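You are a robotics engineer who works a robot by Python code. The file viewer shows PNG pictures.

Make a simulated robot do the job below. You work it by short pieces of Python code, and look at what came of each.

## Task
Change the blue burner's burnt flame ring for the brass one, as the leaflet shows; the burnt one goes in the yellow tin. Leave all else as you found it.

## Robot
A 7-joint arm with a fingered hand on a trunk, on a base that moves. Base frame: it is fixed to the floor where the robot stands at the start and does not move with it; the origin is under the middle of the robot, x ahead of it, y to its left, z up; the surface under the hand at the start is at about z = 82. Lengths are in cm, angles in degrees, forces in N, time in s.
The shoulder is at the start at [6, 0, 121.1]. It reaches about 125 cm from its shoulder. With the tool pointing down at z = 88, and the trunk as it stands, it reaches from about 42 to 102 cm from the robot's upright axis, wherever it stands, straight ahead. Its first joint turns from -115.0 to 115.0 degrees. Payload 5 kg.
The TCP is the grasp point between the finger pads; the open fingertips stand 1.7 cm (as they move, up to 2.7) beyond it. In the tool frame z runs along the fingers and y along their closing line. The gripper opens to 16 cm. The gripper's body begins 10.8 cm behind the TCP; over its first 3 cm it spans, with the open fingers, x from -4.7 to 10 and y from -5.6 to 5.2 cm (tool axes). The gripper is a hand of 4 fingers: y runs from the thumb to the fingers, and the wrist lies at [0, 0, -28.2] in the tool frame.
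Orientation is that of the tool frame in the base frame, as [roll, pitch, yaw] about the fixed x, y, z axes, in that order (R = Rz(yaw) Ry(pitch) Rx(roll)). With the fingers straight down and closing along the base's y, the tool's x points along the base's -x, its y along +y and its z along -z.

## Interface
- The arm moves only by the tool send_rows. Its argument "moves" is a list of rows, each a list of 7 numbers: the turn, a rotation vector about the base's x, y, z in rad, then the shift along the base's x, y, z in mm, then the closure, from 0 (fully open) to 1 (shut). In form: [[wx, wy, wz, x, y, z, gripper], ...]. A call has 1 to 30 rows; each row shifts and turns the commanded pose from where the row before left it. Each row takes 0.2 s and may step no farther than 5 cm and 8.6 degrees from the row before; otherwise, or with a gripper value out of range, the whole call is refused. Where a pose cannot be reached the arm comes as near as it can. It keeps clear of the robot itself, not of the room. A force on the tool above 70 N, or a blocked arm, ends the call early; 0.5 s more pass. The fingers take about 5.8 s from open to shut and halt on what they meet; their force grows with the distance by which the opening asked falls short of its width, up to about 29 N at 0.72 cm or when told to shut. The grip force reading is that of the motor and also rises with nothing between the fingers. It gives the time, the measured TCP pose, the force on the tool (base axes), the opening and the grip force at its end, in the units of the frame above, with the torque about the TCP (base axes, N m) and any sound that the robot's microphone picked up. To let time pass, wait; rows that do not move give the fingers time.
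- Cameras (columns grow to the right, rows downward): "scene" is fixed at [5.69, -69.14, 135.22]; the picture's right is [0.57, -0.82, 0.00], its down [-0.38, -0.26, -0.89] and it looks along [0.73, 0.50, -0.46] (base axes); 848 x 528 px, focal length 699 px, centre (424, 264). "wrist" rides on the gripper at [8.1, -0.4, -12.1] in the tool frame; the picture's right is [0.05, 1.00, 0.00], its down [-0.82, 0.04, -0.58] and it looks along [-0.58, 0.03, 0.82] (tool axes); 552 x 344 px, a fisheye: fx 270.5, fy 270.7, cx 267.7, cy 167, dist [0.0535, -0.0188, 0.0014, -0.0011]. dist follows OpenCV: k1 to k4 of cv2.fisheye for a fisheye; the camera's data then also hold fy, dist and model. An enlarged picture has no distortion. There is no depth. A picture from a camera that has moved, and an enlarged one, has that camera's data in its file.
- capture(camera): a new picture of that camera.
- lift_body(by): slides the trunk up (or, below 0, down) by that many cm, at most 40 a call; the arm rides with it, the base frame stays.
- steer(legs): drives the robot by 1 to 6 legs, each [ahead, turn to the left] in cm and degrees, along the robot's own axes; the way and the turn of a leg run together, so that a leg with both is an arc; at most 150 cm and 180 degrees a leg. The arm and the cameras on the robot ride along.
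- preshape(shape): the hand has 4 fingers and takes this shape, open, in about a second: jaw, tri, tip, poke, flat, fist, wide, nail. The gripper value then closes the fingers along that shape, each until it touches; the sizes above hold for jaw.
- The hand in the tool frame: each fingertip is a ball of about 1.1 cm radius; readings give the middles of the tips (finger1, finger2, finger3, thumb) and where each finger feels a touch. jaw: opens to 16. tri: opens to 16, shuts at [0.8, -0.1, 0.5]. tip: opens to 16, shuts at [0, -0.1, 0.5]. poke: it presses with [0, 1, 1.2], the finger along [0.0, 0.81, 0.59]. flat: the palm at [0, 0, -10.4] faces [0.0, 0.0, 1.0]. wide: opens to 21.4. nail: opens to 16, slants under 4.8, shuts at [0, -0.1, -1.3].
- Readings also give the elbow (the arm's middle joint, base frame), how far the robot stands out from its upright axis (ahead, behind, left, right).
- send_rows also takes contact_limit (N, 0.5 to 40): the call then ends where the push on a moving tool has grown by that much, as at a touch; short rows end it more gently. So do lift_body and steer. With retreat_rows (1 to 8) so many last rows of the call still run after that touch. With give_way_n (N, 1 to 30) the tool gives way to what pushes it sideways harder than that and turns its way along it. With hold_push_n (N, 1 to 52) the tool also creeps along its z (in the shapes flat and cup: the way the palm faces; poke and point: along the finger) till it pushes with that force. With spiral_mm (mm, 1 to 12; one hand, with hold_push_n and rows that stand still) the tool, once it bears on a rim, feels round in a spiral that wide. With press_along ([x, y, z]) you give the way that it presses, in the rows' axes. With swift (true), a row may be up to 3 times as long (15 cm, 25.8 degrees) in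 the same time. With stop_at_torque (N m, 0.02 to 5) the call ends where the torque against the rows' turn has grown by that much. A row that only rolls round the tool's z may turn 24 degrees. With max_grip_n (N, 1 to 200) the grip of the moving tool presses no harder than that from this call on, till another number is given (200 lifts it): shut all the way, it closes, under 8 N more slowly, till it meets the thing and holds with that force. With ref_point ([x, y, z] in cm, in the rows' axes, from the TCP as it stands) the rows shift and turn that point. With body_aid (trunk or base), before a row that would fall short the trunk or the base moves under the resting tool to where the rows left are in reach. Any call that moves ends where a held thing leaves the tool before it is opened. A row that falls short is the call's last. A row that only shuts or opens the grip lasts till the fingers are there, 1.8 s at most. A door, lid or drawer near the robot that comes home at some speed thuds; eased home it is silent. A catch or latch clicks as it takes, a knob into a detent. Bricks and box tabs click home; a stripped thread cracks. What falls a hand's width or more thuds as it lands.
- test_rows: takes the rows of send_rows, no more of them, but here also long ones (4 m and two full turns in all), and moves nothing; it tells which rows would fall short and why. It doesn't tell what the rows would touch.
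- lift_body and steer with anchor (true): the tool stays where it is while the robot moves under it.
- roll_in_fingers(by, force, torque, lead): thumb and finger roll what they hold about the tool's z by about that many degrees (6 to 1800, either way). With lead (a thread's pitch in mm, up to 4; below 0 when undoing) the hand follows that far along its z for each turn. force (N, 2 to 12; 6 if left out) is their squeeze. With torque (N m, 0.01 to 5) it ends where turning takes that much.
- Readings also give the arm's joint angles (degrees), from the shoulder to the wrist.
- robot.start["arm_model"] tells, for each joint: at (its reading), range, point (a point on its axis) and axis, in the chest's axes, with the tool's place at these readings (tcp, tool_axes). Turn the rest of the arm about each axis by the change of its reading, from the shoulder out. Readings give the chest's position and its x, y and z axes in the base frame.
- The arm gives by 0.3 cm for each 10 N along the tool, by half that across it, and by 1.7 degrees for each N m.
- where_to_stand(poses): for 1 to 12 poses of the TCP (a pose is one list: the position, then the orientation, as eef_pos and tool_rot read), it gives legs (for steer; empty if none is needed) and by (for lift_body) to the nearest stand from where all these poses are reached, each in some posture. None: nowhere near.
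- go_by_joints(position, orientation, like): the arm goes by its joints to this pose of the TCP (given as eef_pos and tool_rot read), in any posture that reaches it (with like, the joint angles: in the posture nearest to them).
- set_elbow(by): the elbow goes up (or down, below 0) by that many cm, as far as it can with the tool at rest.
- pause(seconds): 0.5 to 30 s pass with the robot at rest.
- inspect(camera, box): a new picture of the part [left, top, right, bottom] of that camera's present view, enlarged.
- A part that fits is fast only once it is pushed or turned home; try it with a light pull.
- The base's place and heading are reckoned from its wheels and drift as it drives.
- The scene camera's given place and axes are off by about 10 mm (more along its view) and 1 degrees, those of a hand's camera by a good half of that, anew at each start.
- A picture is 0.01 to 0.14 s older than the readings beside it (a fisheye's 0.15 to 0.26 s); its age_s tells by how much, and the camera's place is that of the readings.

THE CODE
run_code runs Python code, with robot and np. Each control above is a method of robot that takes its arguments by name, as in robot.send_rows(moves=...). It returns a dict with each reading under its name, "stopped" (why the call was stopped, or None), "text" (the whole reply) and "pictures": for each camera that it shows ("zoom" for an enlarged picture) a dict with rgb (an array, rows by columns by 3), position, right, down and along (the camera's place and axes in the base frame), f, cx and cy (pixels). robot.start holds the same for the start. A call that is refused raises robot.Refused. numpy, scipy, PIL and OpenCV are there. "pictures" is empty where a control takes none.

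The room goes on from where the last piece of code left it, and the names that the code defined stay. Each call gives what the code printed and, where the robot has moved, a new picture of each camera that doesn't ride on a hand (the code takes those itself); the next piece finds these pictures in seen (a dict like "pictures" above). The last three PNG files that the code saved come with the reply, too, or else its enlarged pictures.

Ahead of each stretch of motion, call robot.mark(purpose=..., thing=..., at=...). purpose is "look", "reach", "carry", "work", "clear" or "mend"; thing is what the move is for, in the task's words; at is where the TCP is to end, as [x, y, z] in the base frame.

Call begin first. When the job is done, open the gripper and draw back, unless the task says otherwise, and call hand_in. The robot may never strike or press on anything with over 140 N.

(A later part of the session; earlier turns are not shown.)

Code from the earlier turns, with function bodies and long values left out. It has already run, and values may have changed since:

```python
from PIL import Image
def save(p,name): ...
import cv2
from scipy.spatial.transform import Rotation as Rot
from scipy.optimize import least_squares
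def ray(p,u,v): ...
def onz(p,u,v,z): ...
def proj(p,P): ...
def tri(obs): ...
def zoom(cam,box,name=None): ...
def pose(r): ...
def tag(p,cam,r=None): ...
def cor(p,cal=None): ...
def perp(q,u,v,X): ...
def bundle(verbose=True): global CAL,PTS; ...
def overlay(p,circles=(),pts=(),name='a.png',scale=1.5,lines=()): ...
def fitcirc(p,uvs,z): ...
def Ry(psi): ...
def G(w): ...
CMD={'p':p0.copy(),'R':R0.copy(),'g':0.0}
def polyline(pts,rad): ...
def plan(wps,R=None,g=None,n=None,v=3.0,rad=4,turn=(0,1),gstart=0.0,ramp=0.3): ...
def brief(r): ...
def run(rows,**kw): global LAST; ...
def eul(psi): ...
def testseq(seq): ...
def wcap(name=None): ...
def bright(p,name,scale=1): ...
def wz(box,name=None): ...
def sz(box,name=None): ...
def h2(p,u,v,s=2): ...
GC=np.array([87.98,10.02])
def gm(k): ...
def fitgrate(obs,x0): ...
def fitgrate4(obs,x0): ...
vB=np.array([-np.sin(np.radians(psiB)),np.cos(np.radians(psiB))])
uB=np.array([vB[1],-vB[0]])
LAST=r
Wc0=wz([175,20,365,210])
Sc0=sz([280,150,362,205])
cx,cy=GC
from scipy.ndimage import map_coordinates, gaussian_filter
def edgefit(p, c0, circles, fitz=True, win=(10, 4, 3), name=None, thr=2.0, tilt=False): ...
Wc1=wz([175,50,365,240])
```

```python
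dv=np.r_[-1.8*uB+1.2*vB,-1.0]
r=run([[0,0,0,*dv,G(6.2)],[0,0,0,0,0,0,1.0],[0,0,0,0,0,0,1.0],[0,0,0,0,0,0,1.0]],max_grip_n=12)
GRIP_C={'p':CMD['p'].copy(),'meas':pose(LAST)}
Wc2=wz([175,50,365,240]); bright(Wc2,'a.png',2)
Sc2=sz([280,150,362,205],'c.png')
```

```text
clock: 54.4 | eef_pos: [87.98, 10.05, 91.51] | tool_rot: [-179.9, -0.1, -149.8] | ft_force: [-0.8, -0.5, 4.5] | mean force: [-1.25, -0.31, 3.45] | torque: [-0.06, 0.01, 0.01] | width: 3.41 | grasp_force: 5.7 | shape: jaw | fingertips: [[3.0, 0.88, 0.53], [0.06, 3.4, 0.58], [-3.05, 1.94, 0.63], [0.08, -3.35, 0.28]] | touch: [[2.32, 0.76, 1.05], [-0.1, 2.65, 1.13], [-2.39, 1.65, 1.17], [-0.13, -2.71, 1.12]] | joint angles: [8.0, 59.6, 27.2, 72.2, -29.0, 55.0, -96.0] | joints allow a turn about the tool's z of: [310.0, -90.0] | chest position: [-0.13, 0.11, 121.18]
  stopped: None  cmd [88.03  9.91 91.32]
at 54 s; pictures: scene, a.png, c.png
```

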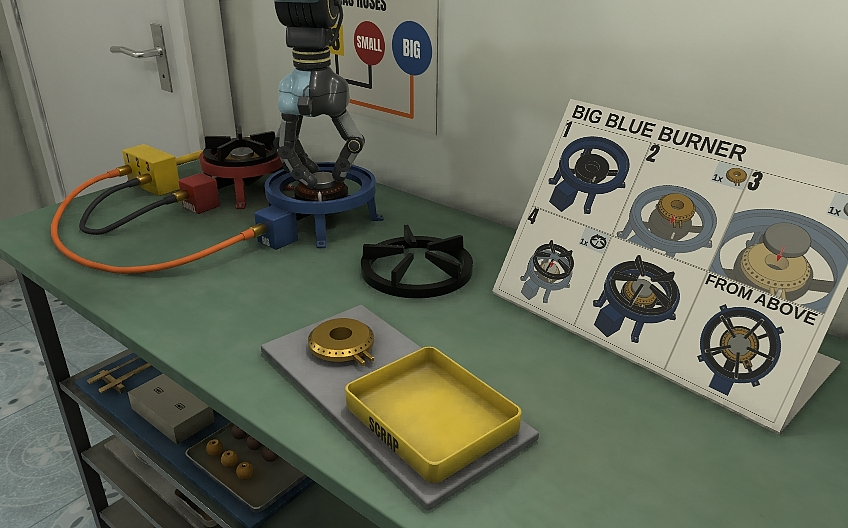

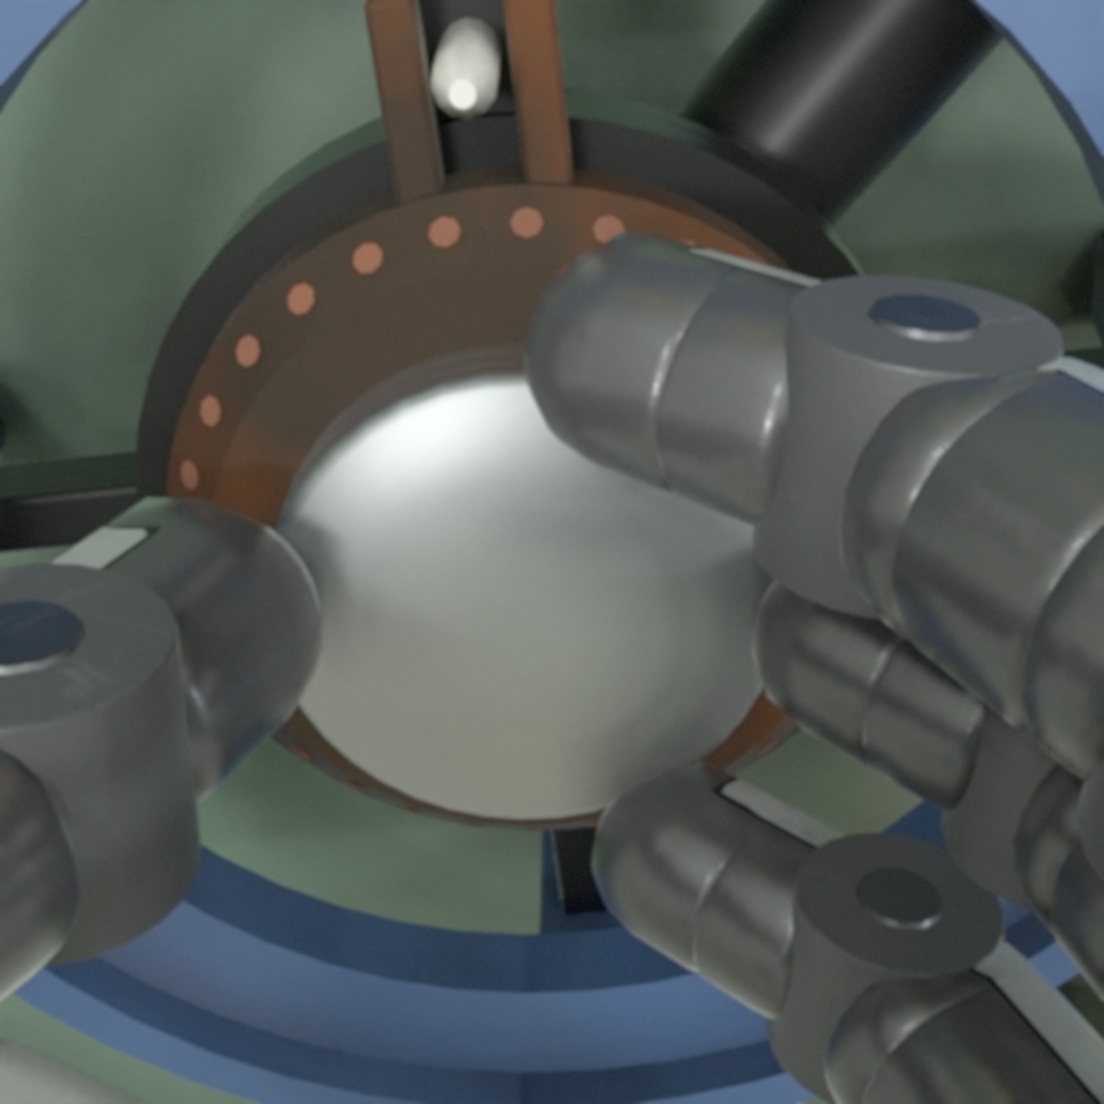

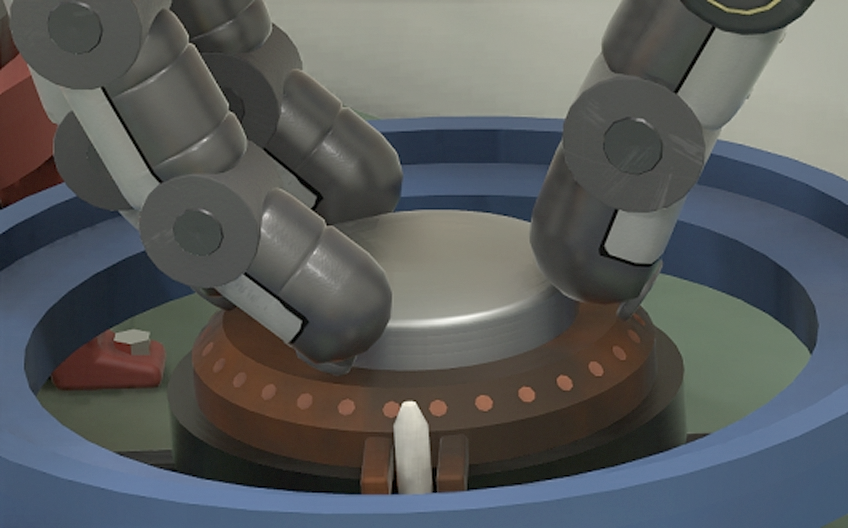

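```python
robot.mark(purpose='mend',thing="blue burner's cap",at=[88.15,10.1,91.1])
rvt=np.r_[uB,0]*np.radians(1.5)   # raises finger side, lowers thumb
r=run([[0,0,0,0,0,0,G(6.0)]])
dv=np.r_[1.5*uB,-3.3]
r=run([[*(rvt/3),*(dv/3),G(6.0)]]*3,contact_limit=4)
Sc3=sz([280,150,362,205],'b.png')
```

```text
clock: 57.0 | eef_pos: [87.98, 10.14, 91.7] | tool_rot: [-180.0, -0.2, -149.8] | ft_force: [0.4, 0.1, -0.2] | mean force: [-0.12, 0.0, 0.95] | torque: [-0.02, 0.0, -0.01] | width: 6.32 | grasp_force: 0.1 | shape: jaw | fingertips: [[2.98, 4.05, 0.65], [-0.03, 4.24, 0.59], [-3.0, 4.03, 0.67], [0.04, -4.54, 0.39]] | joint angles: [8.0, 59.5, 27.3, 72.2, -28.9, 55.1, -96.0] | joints allow a turn about the tool's z of: [310.0, -90.0] | chest position: [-0.09, 0.11, 121.18]
  stopped: None  cmd [88.03  9.91 91.32]
clock: 58.0 | eef_pos: [88.12, 10.11, 91.05] | tool_rot: [178.6, -0.3, -149.7] | ft_force: [-0.5, 0.4, 0.0] | torque: [0.0, 0.0, -0.01] | width: 6.07 | grasp_force: 0.0 | shape: jaw | fingertips: [[2.98, 4.05, 0.65], [0.06, 4.14, 0.62], [-3.0, 4.03, 0.67], [0.03, -4.43, 0.4]] | joint angles: [8.6, 60.6, 28.0, 71.1, -28.1, 55.8, -97.1] | joints allow a turn about the tool's z of: [310.0, -90.0] | chest position: [-0.09, 0.1, 121.18]
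  stopped: None  cmd [88.16  9.99 90.99]
at 58 s; pictures: scene, b.png
```

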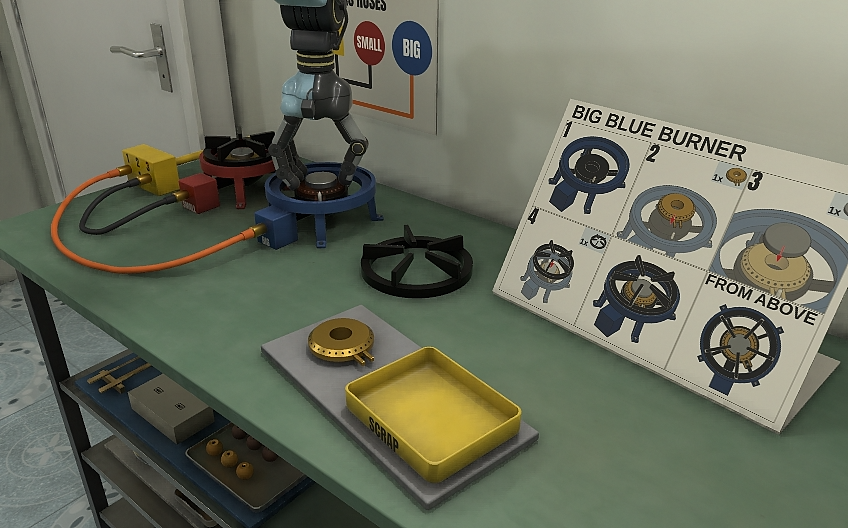

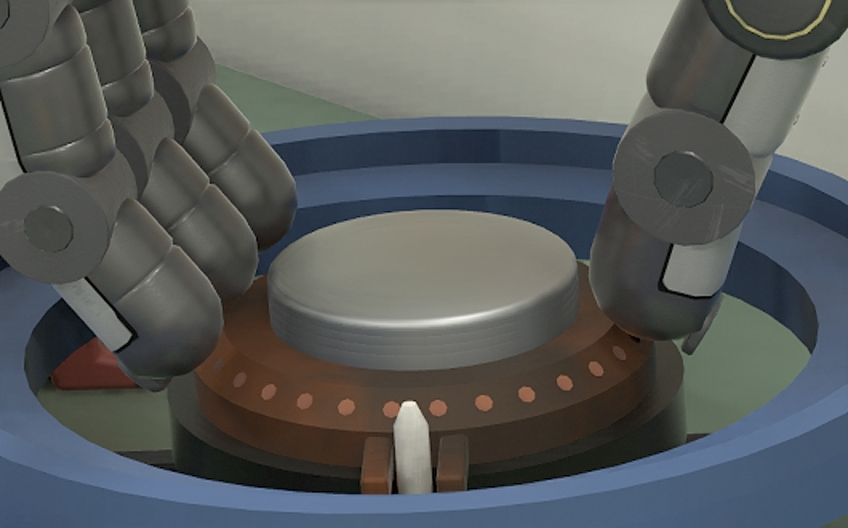

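```python
robot.mark(purpose='reach',thing="blue burner's cap",at=[88.15,10.1,91.15])
r=run([[0,0,0,0,0,0.8,G(5.5)],[0,0,0,0,0,0,1.0],[0,0,0,0,0,0,1.0]],max_grip_n=14)
GRIP_C={'p':CMD['p'].copy(),'R':CMD['R'].copy(),'meas':pose(LAST)}
Wc2=wz([175,50,365,240]); bright(Wc2,'a.png',2)
Sc2=sz([280,150,362,205],'c.png')
```

```text
clock: 63.0 | eef_pos: [88.04, 9.89, 91.32] | tool_rot: [178.6, -0.3, -149.9] | ft_force: [-4.0, -2.4, 7.4] | mean force: [-2.97, -2.77, 6.94] | torque: [0.05, 0.14, 0.07] | width: 3.63 | grasp_force: 4.8 | shape: jaw | fingertips: [[2.94, 0.82, 0.48], [-0.1, 3.43, 0.63], [-3.02, 2.41, 0.66], [0.06, -3.31, 0.32]] | touch: [[2.25, 0.7, 0.96], [-0.05, 2.81, 1.15], [-2.39, 1.87, 0.96], [-0.07, -2.41, 0.91]] | joint angles: [8.8, 60.4, 28.1, 71.1, -27.9, 56.0, -97.2] | joints allow a turn about the tool's z of: [310.0, -90.0] | chest position: [-0.04, 0.05, 121.17]
  stopped: None  cmd [88.16  9.99 91.07]
at 63 s; pictures: scene, a.png, c.png
```

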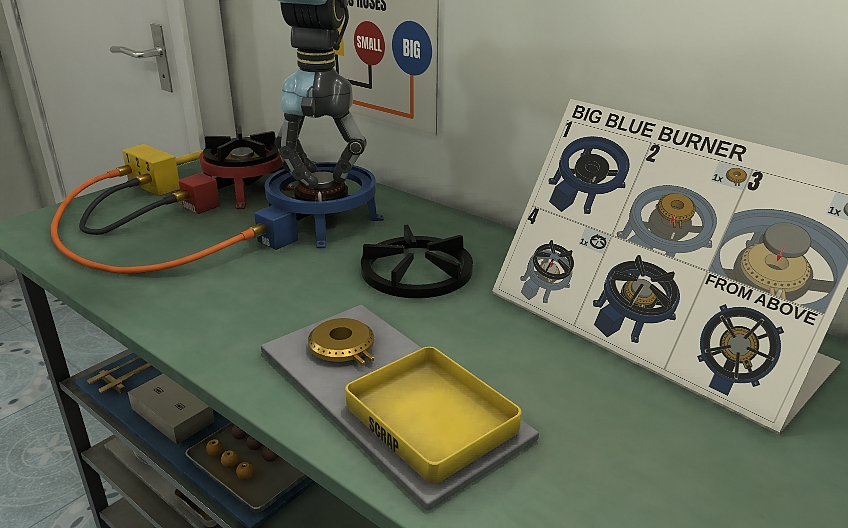

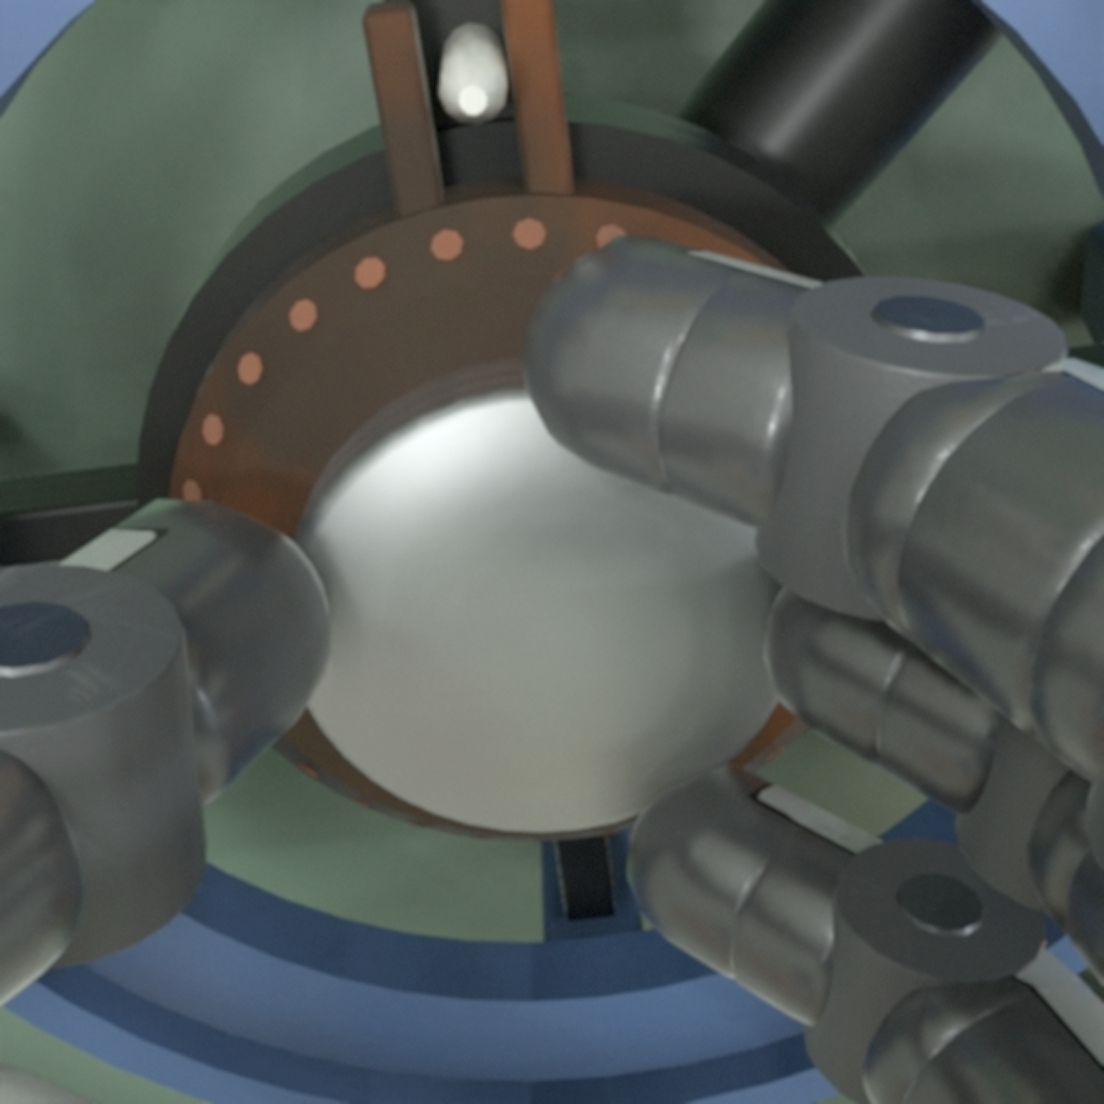

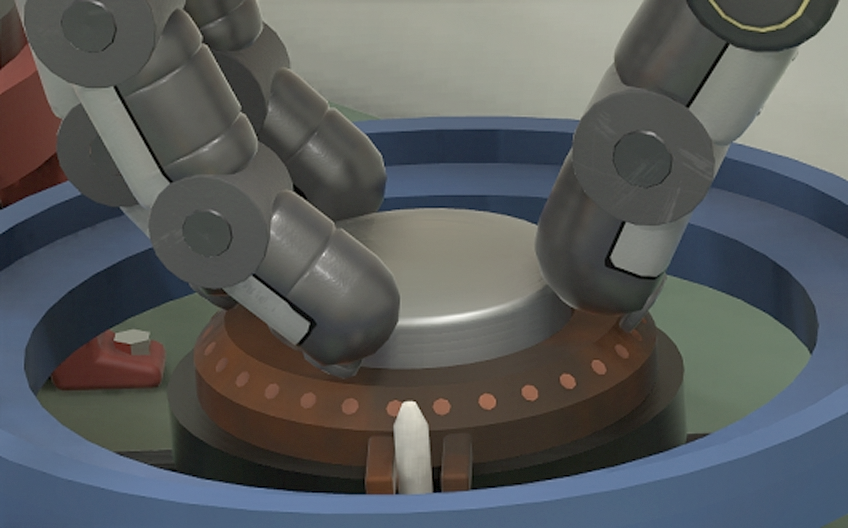

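```python
robot.mark(purpose='carry',thing="blue burner's cap",at=[70,-2,84.2])
r=run([[0,0,0,0,0,z,1.0] for z in (1.5,2.5,3,4,4,3,2)])
Wc3=wz([175,50,365,240]); bright(Wc3,'a.png',2)
Sc3=sz([280,145,362,200],'c.png')
```

```text
clock: 64.4 | eef_pos: [88.23, 10.11, 92.86] | tool_rot: [178.6, -0.1, -149.9] | ft_force: [-0.1, 0.3, -0.8] | torque: [0.01, 0.0, -0.01] | width: 2.61 | grasp_force: 0.0 | shape: jaw | fingertips: [[3.11, 0.6, 0.61], [-0.02, 2.86, 0.6], [-3.03, 2.21, 0.56], [0.02, -2.95, 0.31]] | joint angles: [8.9, 59.3, 28.3, 71.3, -27.7, 56.6, -97.2] | joints allow a turn about the tool's z of: [310.0, -90.0] | chest position: [0.06, 0.02, 121.19] | stopped in row 6: the held thing left the tool; the commanded pose is now the measured one
  stopped: stopped in row 6: the held thing left the tool; the commanded pose is now the measured one  cmd [88.23 10.11 92.86]
at 65 s; pictures: scene, a.png, c.png
```

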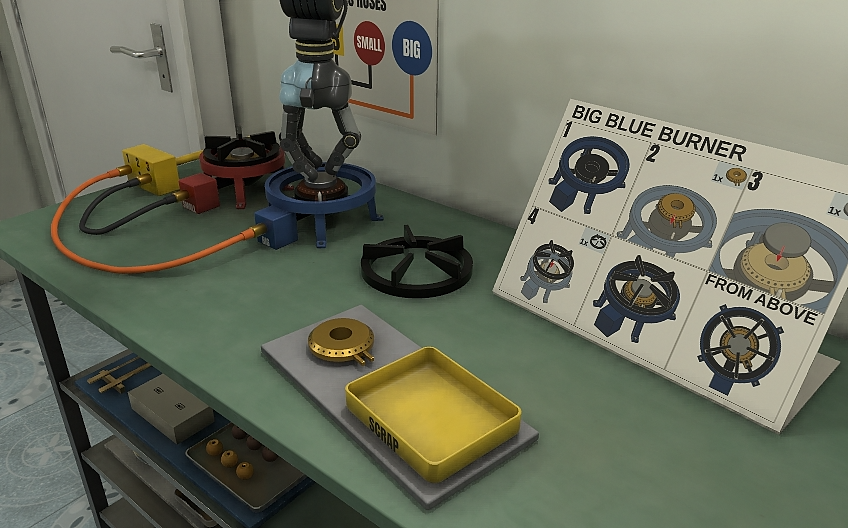

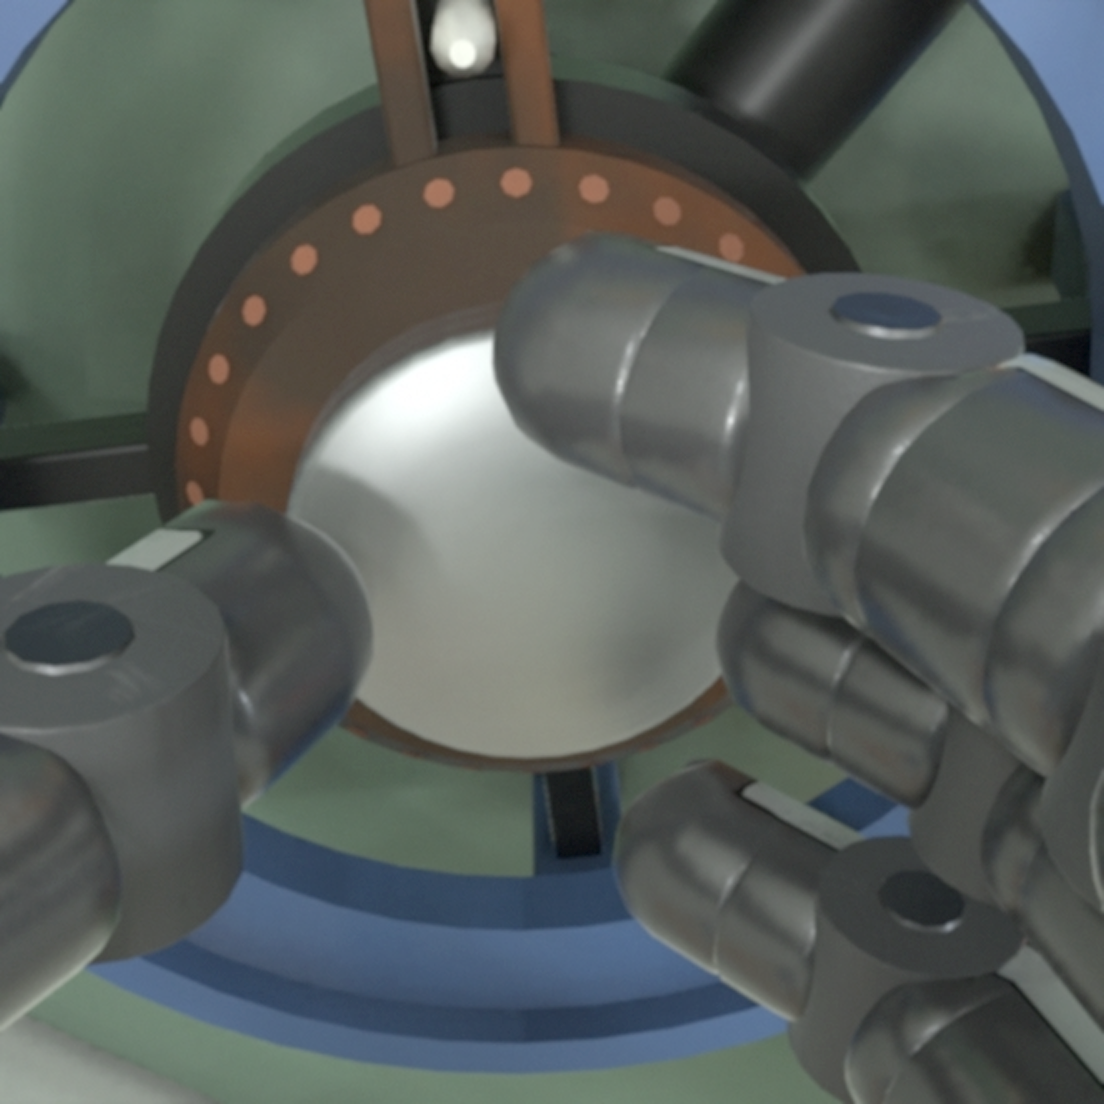

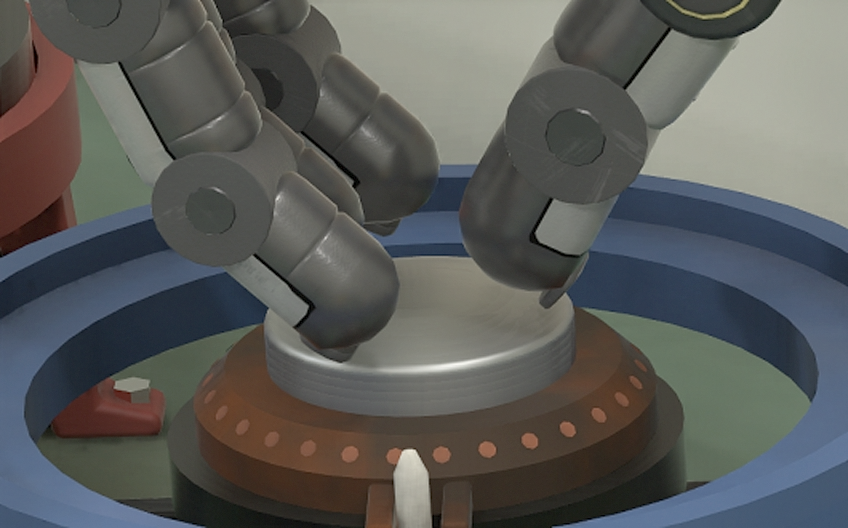

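```python
robot.mark(purpose='mend',thing="blue burner's cap",at=[88.21,10.14,91.0])
r=run([[0,0,0,0,0,0,G(6.0)]])
pm,_=pose(r); dv=(np.array([88.15,10.2,91.05])-pm)*10
r=run([[0,0,0,*(dv*k),G(6.0)] for k in (.2,.27,.23,.15,.1,.05)],contact_limit=3)
Wc4=wz([175,50,365,240]); bright(Wc4,'a.png',2)
Sc4=sz([280,150,362,205],'c.png')
```

```text
clock: 66.5 | eef_pos: [88.24, 10.09, 92.84] | tool_rot: [178.6, -0.1, -149.9] | ft_force: [0.1, 0.2, 0.1] | mean force: [-0.04, -0.04, -0.08] | torque: [-0.02, -0.01, 0.03] | width: 5.95 | grasp_force: 0.0 | shape: jaw | fingertips: [[3.07, 4.02, 0.7], [0.02, 3.97, 0.61], [-2.97, 3.95, 0.55], [-0.01, -4.16, 0.37]] | joint angles: [8.9, 59.3, 28.3, 71.3, -27.7, 56.6, -97.2] | joints allow a turn about the tool's z of: [310.0, -90.0] | chest position: [0.07, 0.02, 121.19]
  stopped: None  cmd [88.23 10.11 92.86]
clock: 68.1 | eef_pos: [87.88, 10.17, 90.97] | tool_rot: [178.7, -0.1, -149.9] | ft_force: [0.1, -1.2, 1.1] | torque: [-0.03, -0.02, 0.01] | width: 5.96 | grasp_force: 0.0 | shape: jaw | fingertips: [[3.07, 4.02, 0.7], [0.02, 3.97, 0.61], [-2.97, 3.95, 0.55], [-0.01, -4.16, 0.37]] | touch: [-, -, -, [-0.06, -3.65, 1.43]] | joint angles: [8.5, 60.4, 27.8, 71.5, -28.1, 55.3, -96.8] | joints allow a turn about the tool's z of: [310.0, -90.0] | chest position: [0.06, 0.02, 121.19]
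  stopped: None  cmd [88.14 10.22 91.07]
at 68 s; pictures: scene, a.png, c.png
```

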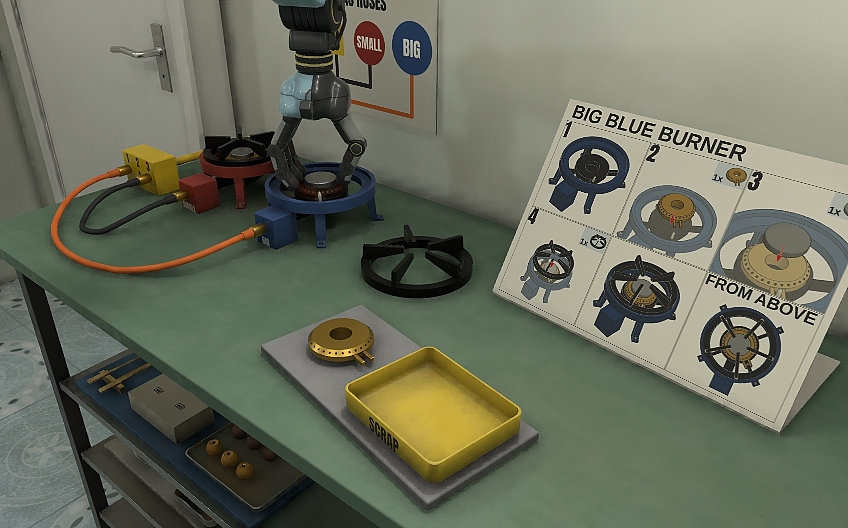

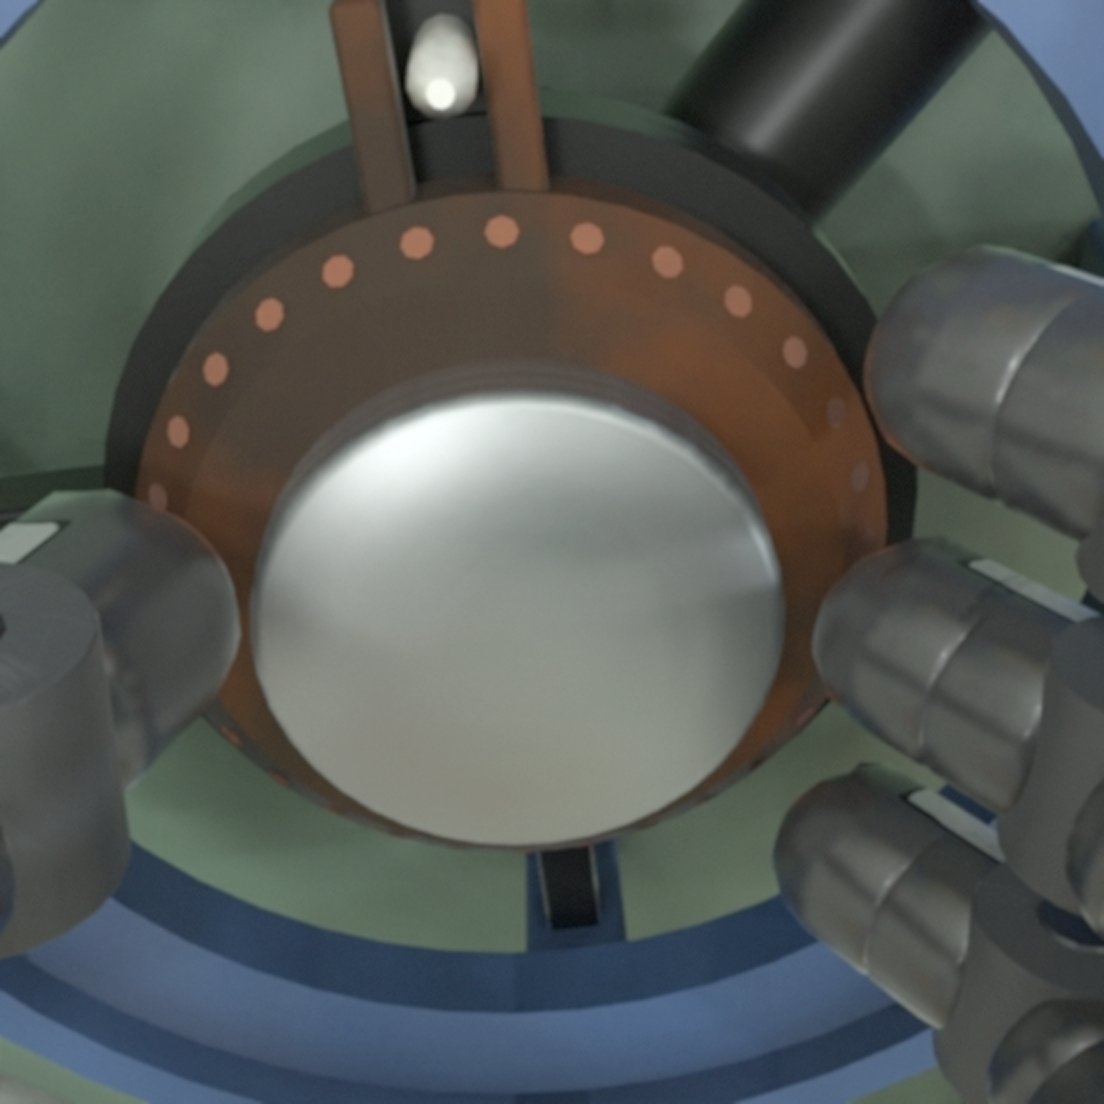

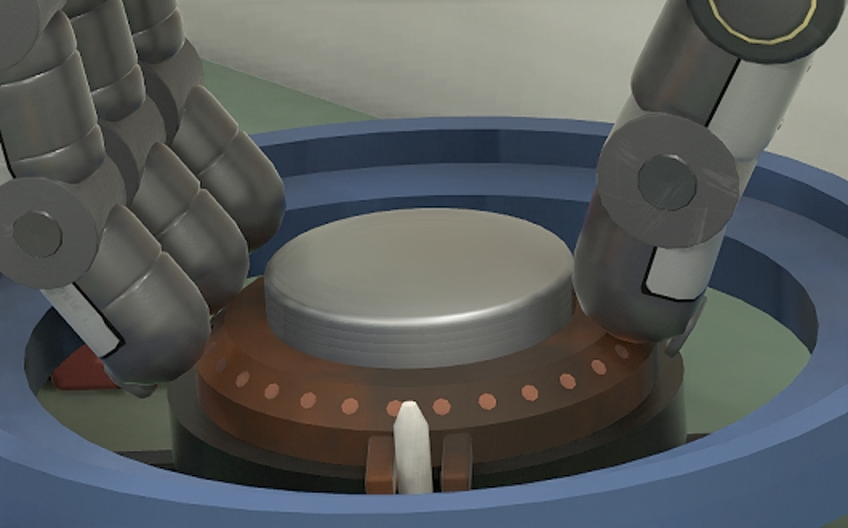

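```python
r=run([[0,0,0,1.2,0,0,G(6.0)],[0,0,0,1.2,0,0,G(5.6)],[0,0,0,0,0,0,G(4.7)],[0,0,0,0,0,0,G(4.7)],[0,0,0,0,0,0,G(4.7)]],max_grip_n=16)
Wc5=wz([175,50,365,240]); bright(Wc5,'a.png',2)
Sc5=sz([280,150,362,205],'c.png')
```

```text
clock: 69.4 | eef_pos: [88.33, 10.17, 91.03] | tool_rot: [178.7, -0.1, -149.9] | ft_force: [1.0, -1.3, 2.4] | mean force: [0.55, -0.55, 2.08] | torque: [-0.05, -0.05, 0.01] | width: 5.28 | grasp_force: 5.2 | shape: jaw | fingertips: [[3.05, 3.56, 0.63], [0.02, 3.8, 0.65], [-2.96, 3.69, 0.58], [-0.11, -3.74, 0.41]] | touch: [-, [0.59, 3.74, 1.76], -, [-0.15, -3.12, 1.23]] | joint angles: [8.5, 60.6, 27.8, 70.9, -28.0, 55.6, -97.0] | joints allow a turn about the tool's z of: [310.0, -90.0] | chest position: [0.06, 0.01, 121.19]
  stopped: None  cmd [88.38 10.22 91.07]
at 69 s; pictures: scene, a.png, c.png
```

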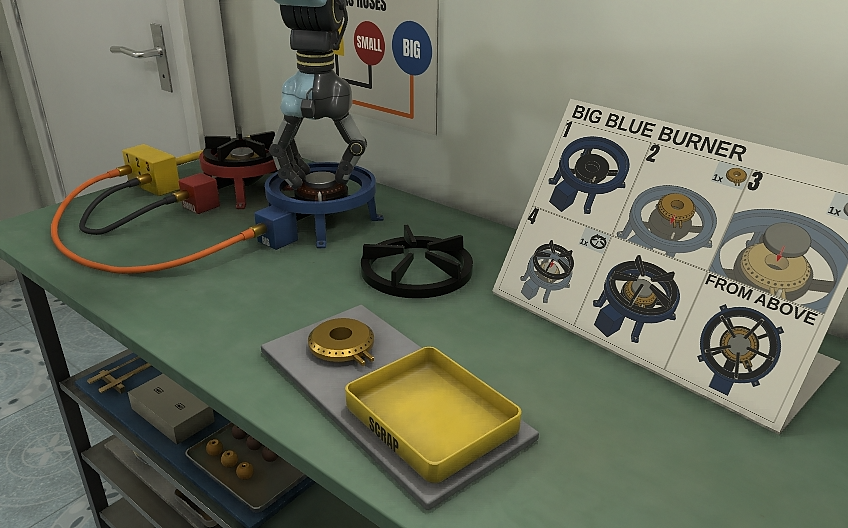

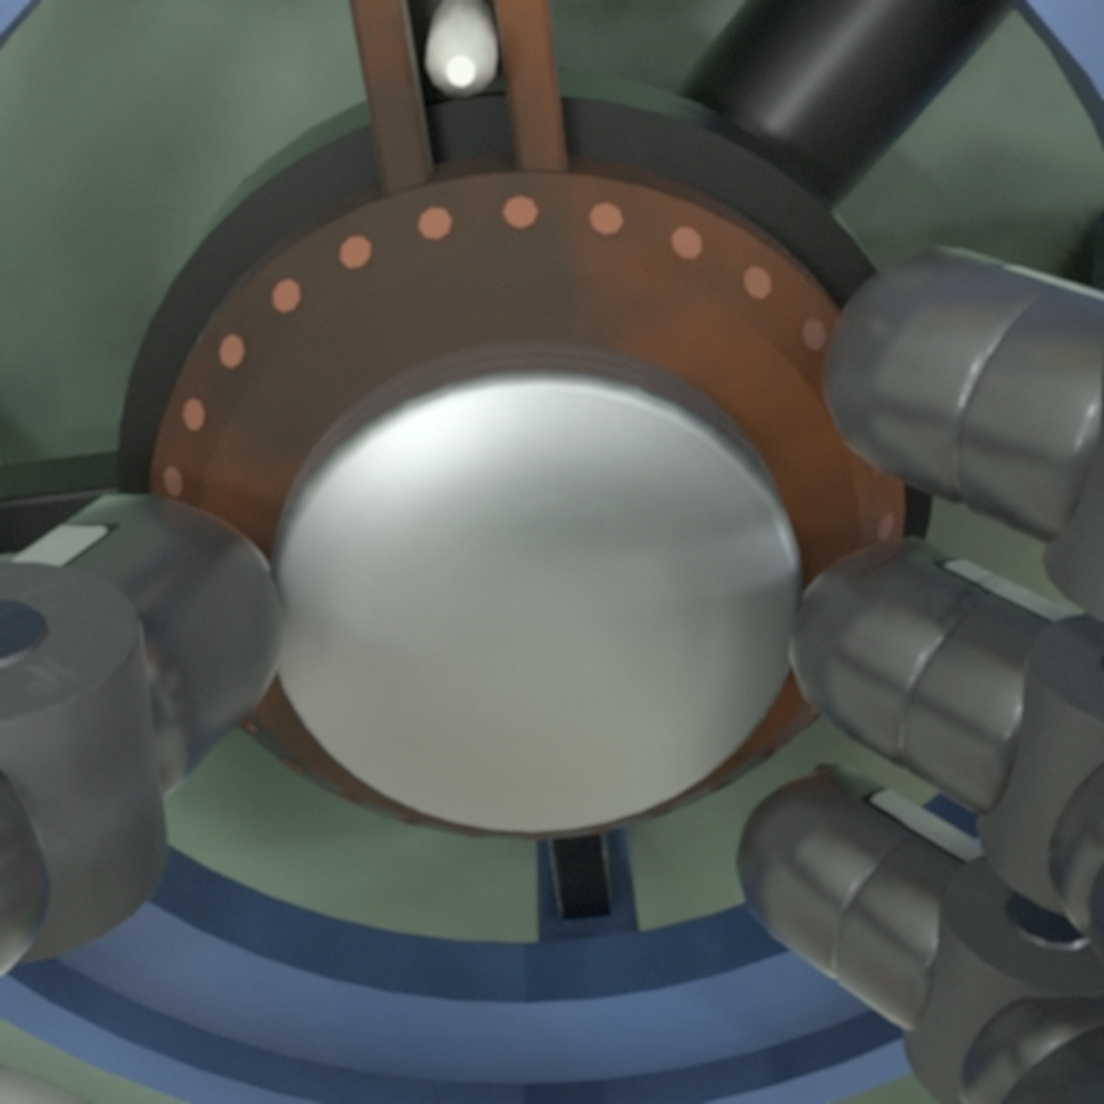

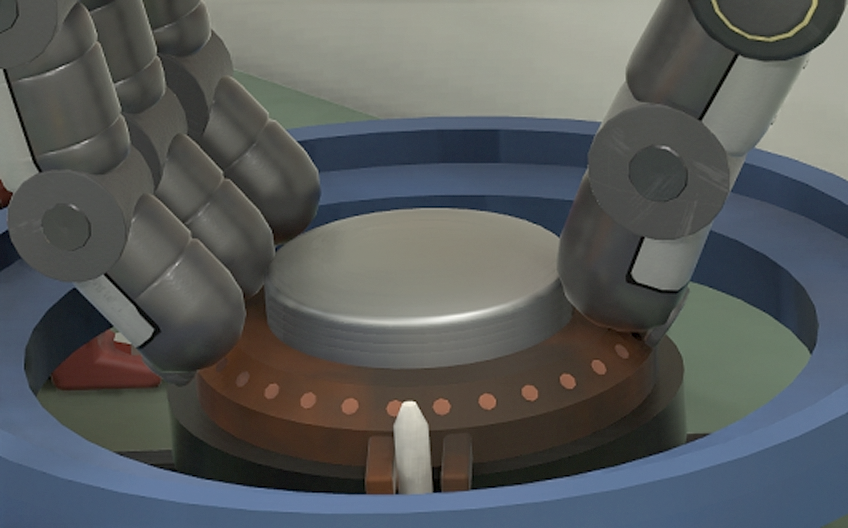

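```python
rvt=np.r_[uB,0]*np.radians(1.4)
r=run([[*(rvt/2),0,0,0.4,G(4.5)]]*2+[[0,0,0,0,0,0,G(4.3)]]*4,max_grip_n=25)
Wc5=wz([175,50,365,240]); bright(Wc5,'a.png',2)
Sc5=sz([280,150,362,205],'c.png')
```

```text
clock: 71.0 | eef_pos: [88.24, 10.08, 91.18] | tool_rot: [177.5, -0.3, -150.0] | ft_force: [0.9, -2.3, 3.0] | mean force: [0.31, -1.56, 1.93] | torque: [-0.04, -0.03, -0.02] | width: 4.79 | grasp_force: 7.2 | shape: jaw | fingertips: [[3.01, 3.1, 0.61], [-0.05, 3.61, 0.58], [-3.0, 3.06, 0.58], [0.09, -3.53, 0.3]] | touch: [-, [0.4, 3.16, 1.42], -, [-0.13, -2.8, 0.82]] | joint angles: [9.0, 61.1, 28.5, 70.2, -27.3, 56.5, -97.9] | joints allow a turn about the tool's z of: [310.0, -90.0] | chest position: [0.06, 0.0, 121.19]
  stopped: None  cmd [88.38 10.22 91.15]
at 71 s; pictures: scene, a.png, c.png
```

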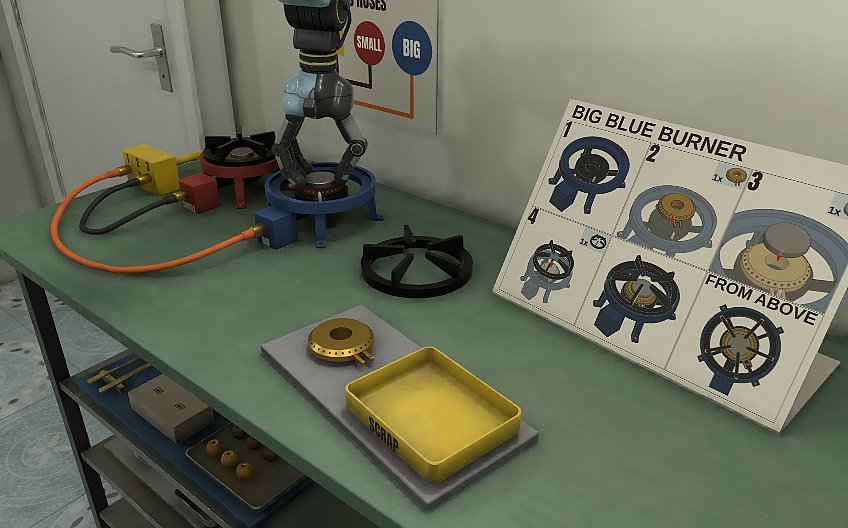

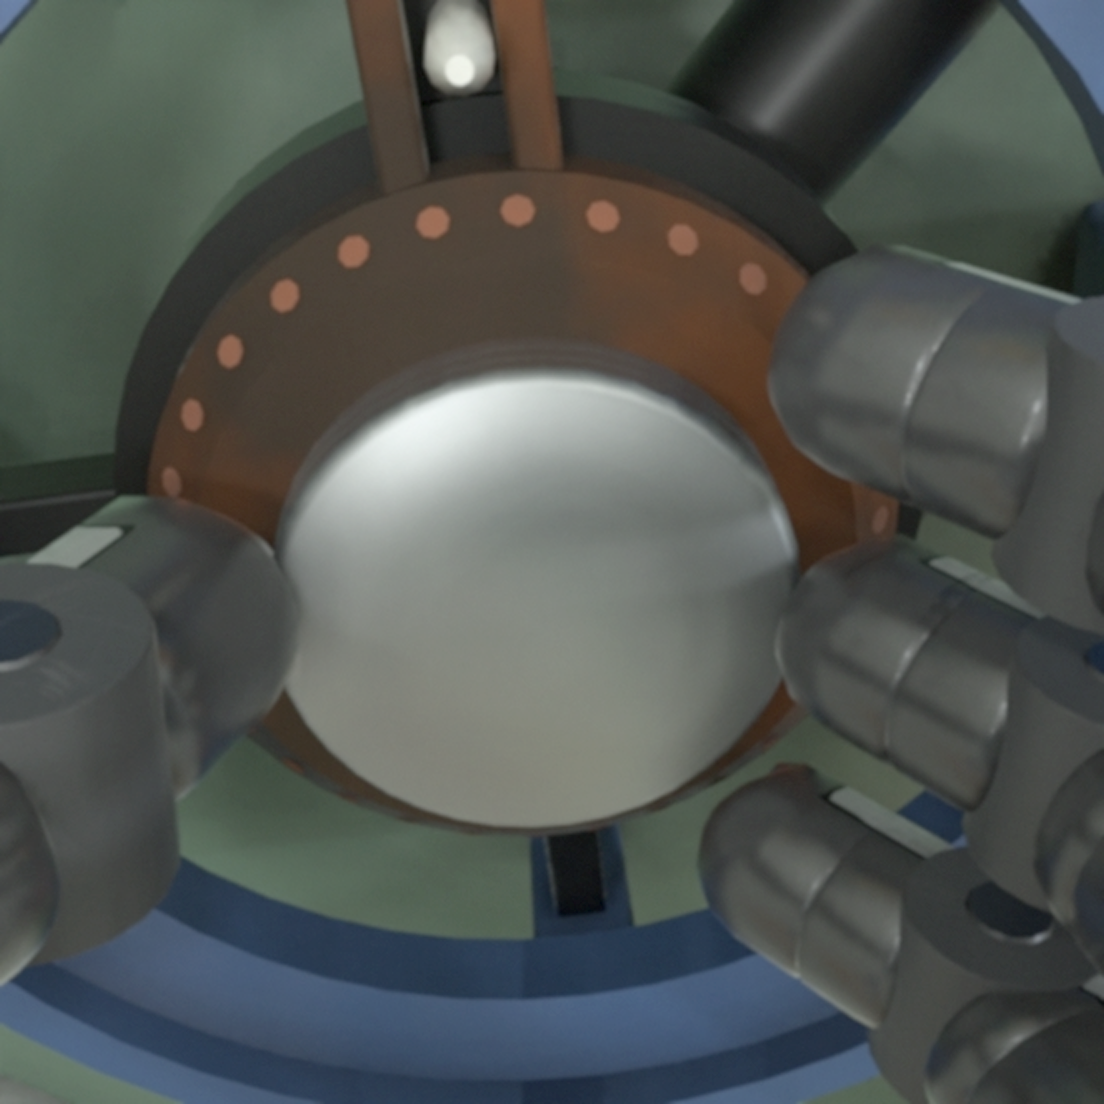

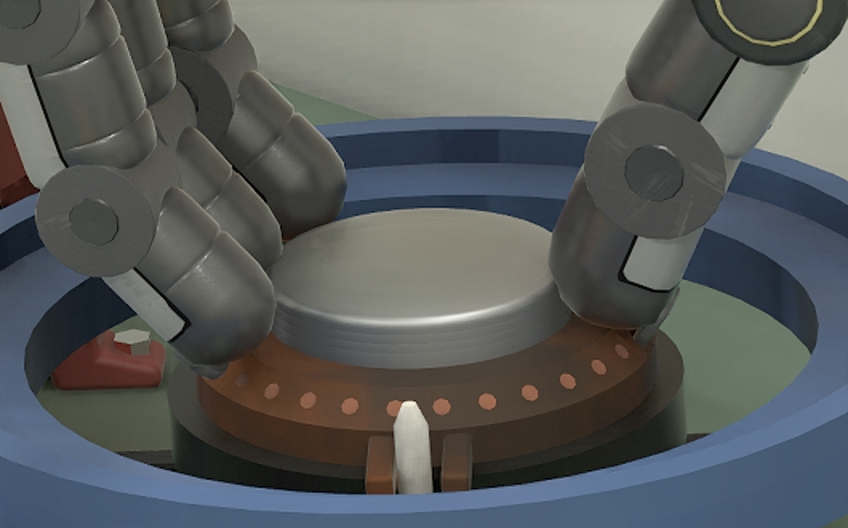

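```python
GRIP_C={'p':CMD['p'].copy(),'R':CMD['R'].copy(),'meas':pose(LAST)}
r=run([[0,0,0,0,0,0,G(3.5)]]*4,max_grip_n=29)
```

```text
clock: 72.0 | eef_pos: [88.23, 10.08, 91.19] | tool_rot: [177.5, -0.3, -150.0] | ft_force: [1.1, -2.6, 2.0] | mean force: [0.59, -2.41, 2.69] | torque: [-0.02, -0.03, -0.03] | width: 4.67 | grasp_force: 7.6 | shape: jaw | fingertips: [[3.02, 3.06, 0.53], [-0.05, 3.61, 0.58], [-3.02, 3.03, 0.57], [0.03, -3.58, 0.41]] | touch: [-, [0.37, 3.17, 1.44], -, [-0.1, -2.8, 0.79]] | joint angles: [9.0, 61.0, 28.5, 70.2, -27.3, 56.5, -97.9] | joints allow a turn about the tool's z of: [310.0, -90.0] | chest position: [0.06, 0.0, 121.19]
  stopped: None  cmd [88.38 10.22 91.15]
at 72 s; pictures: scene
```

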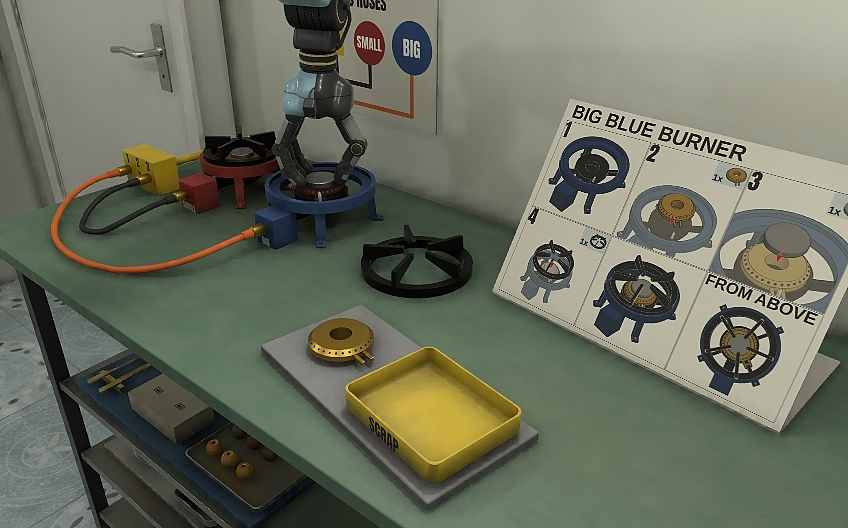

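```python
robot.mark(purpose='carry',thing="blue burner's cap",at=[70,-2,84.2])
r=run([[0,0,0,0,0,z,G(3.5)] for z in (1,1.5,2,3,4,4,3,2)])
Wc3=wz([175,50,365,240]); bright(Wc3,'a.png',2)
Sc3=sz([280,145,362,200],'c.png')
```

```text
clock: 73.8 | eef_pos: [88.25, 10.18, 93.13] | tool_rot: [177.5, -0.2, -149.9] | ft_force: [-0.8, 0.5, 0.1] | torque: [0.0, -0.01, -0.01] | width: 3.49 | grasp_force: 0.0 | shape: jaw | fingertips: [[2.92, 2.59, 0.6], [-0.02, 2.71, 0.6], [-3.01, 2.65, 0.61], [-0.06, -2.91, 0.43]] | joint angles: [9.3, 59.7, 28.9, 70.5, -26.8, 57.6, -98.1] | joints allow a turn about the tool's z of: [310.0, -90.0] | chest position: [0.06, 0.01, 121.19] | stopped in row 8: the held thing left the tool; the commanded pose is now the measured one
  stopped: stopped in row 8: the held thing left the tool; the commanded pose is now the measured one  cmd [88.25 10.18 93.13]
at 74 s; pictures: scene, a.png, c.png
```

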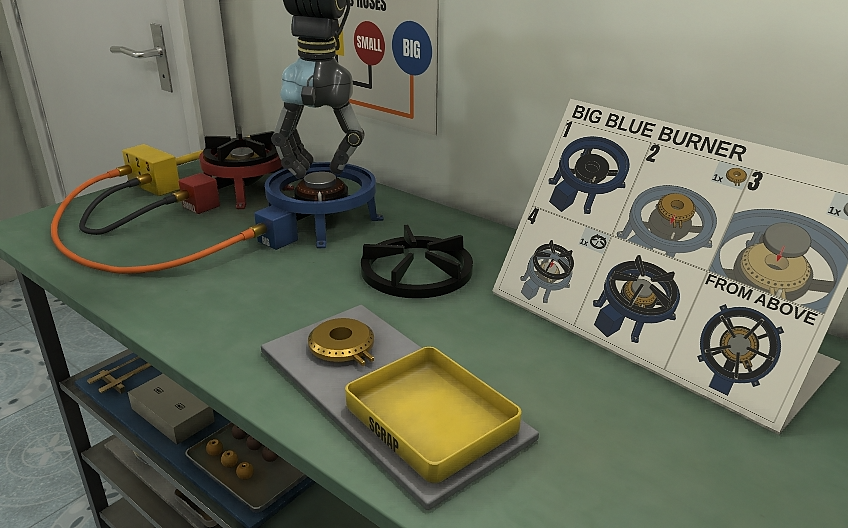

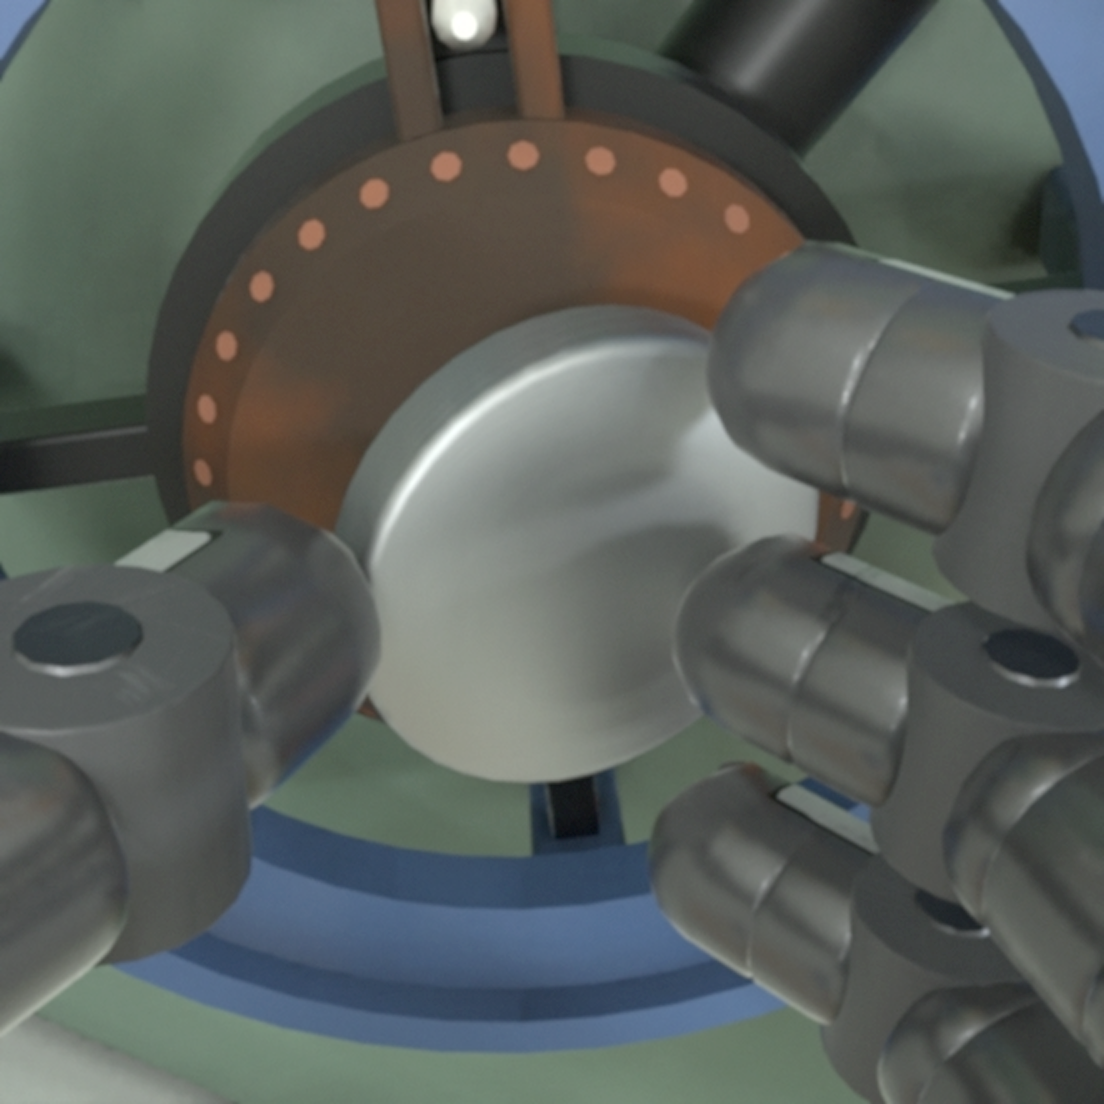

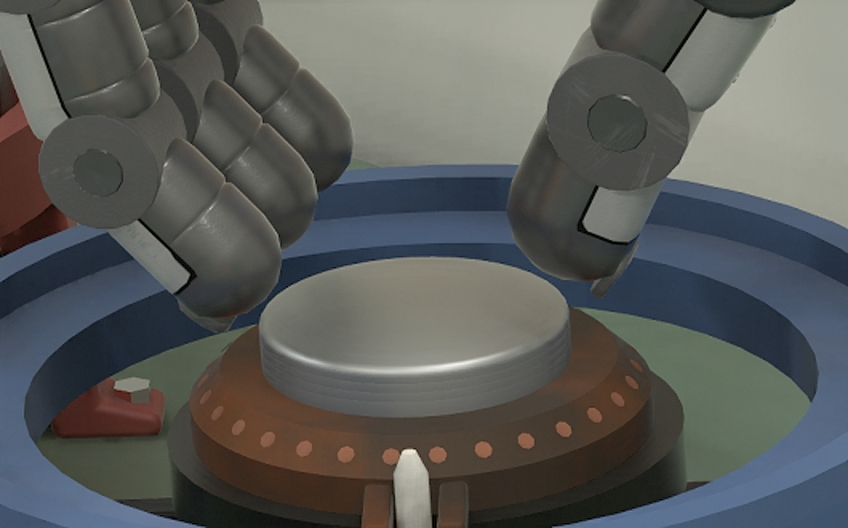

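```python
Wc6=wz([175,50,365,240]); bright(Wc6,'a.png',2)
Sc6=sz([280,145,362,200]); bright(Sc6,'c.png',2)
cc=edgefit(Wc6,[88.2,10.15,90.4],[(0,2.76,-10,70),(0,2.7,190,270)],name='b.png')
```

```text
fit [88.14 11.04 89.21] tilt [0. 0.] n 30 med 0.012 tool [-0.35  0.63  3.95]
at 74 s; pictures: a.png, c.png, b.png
```

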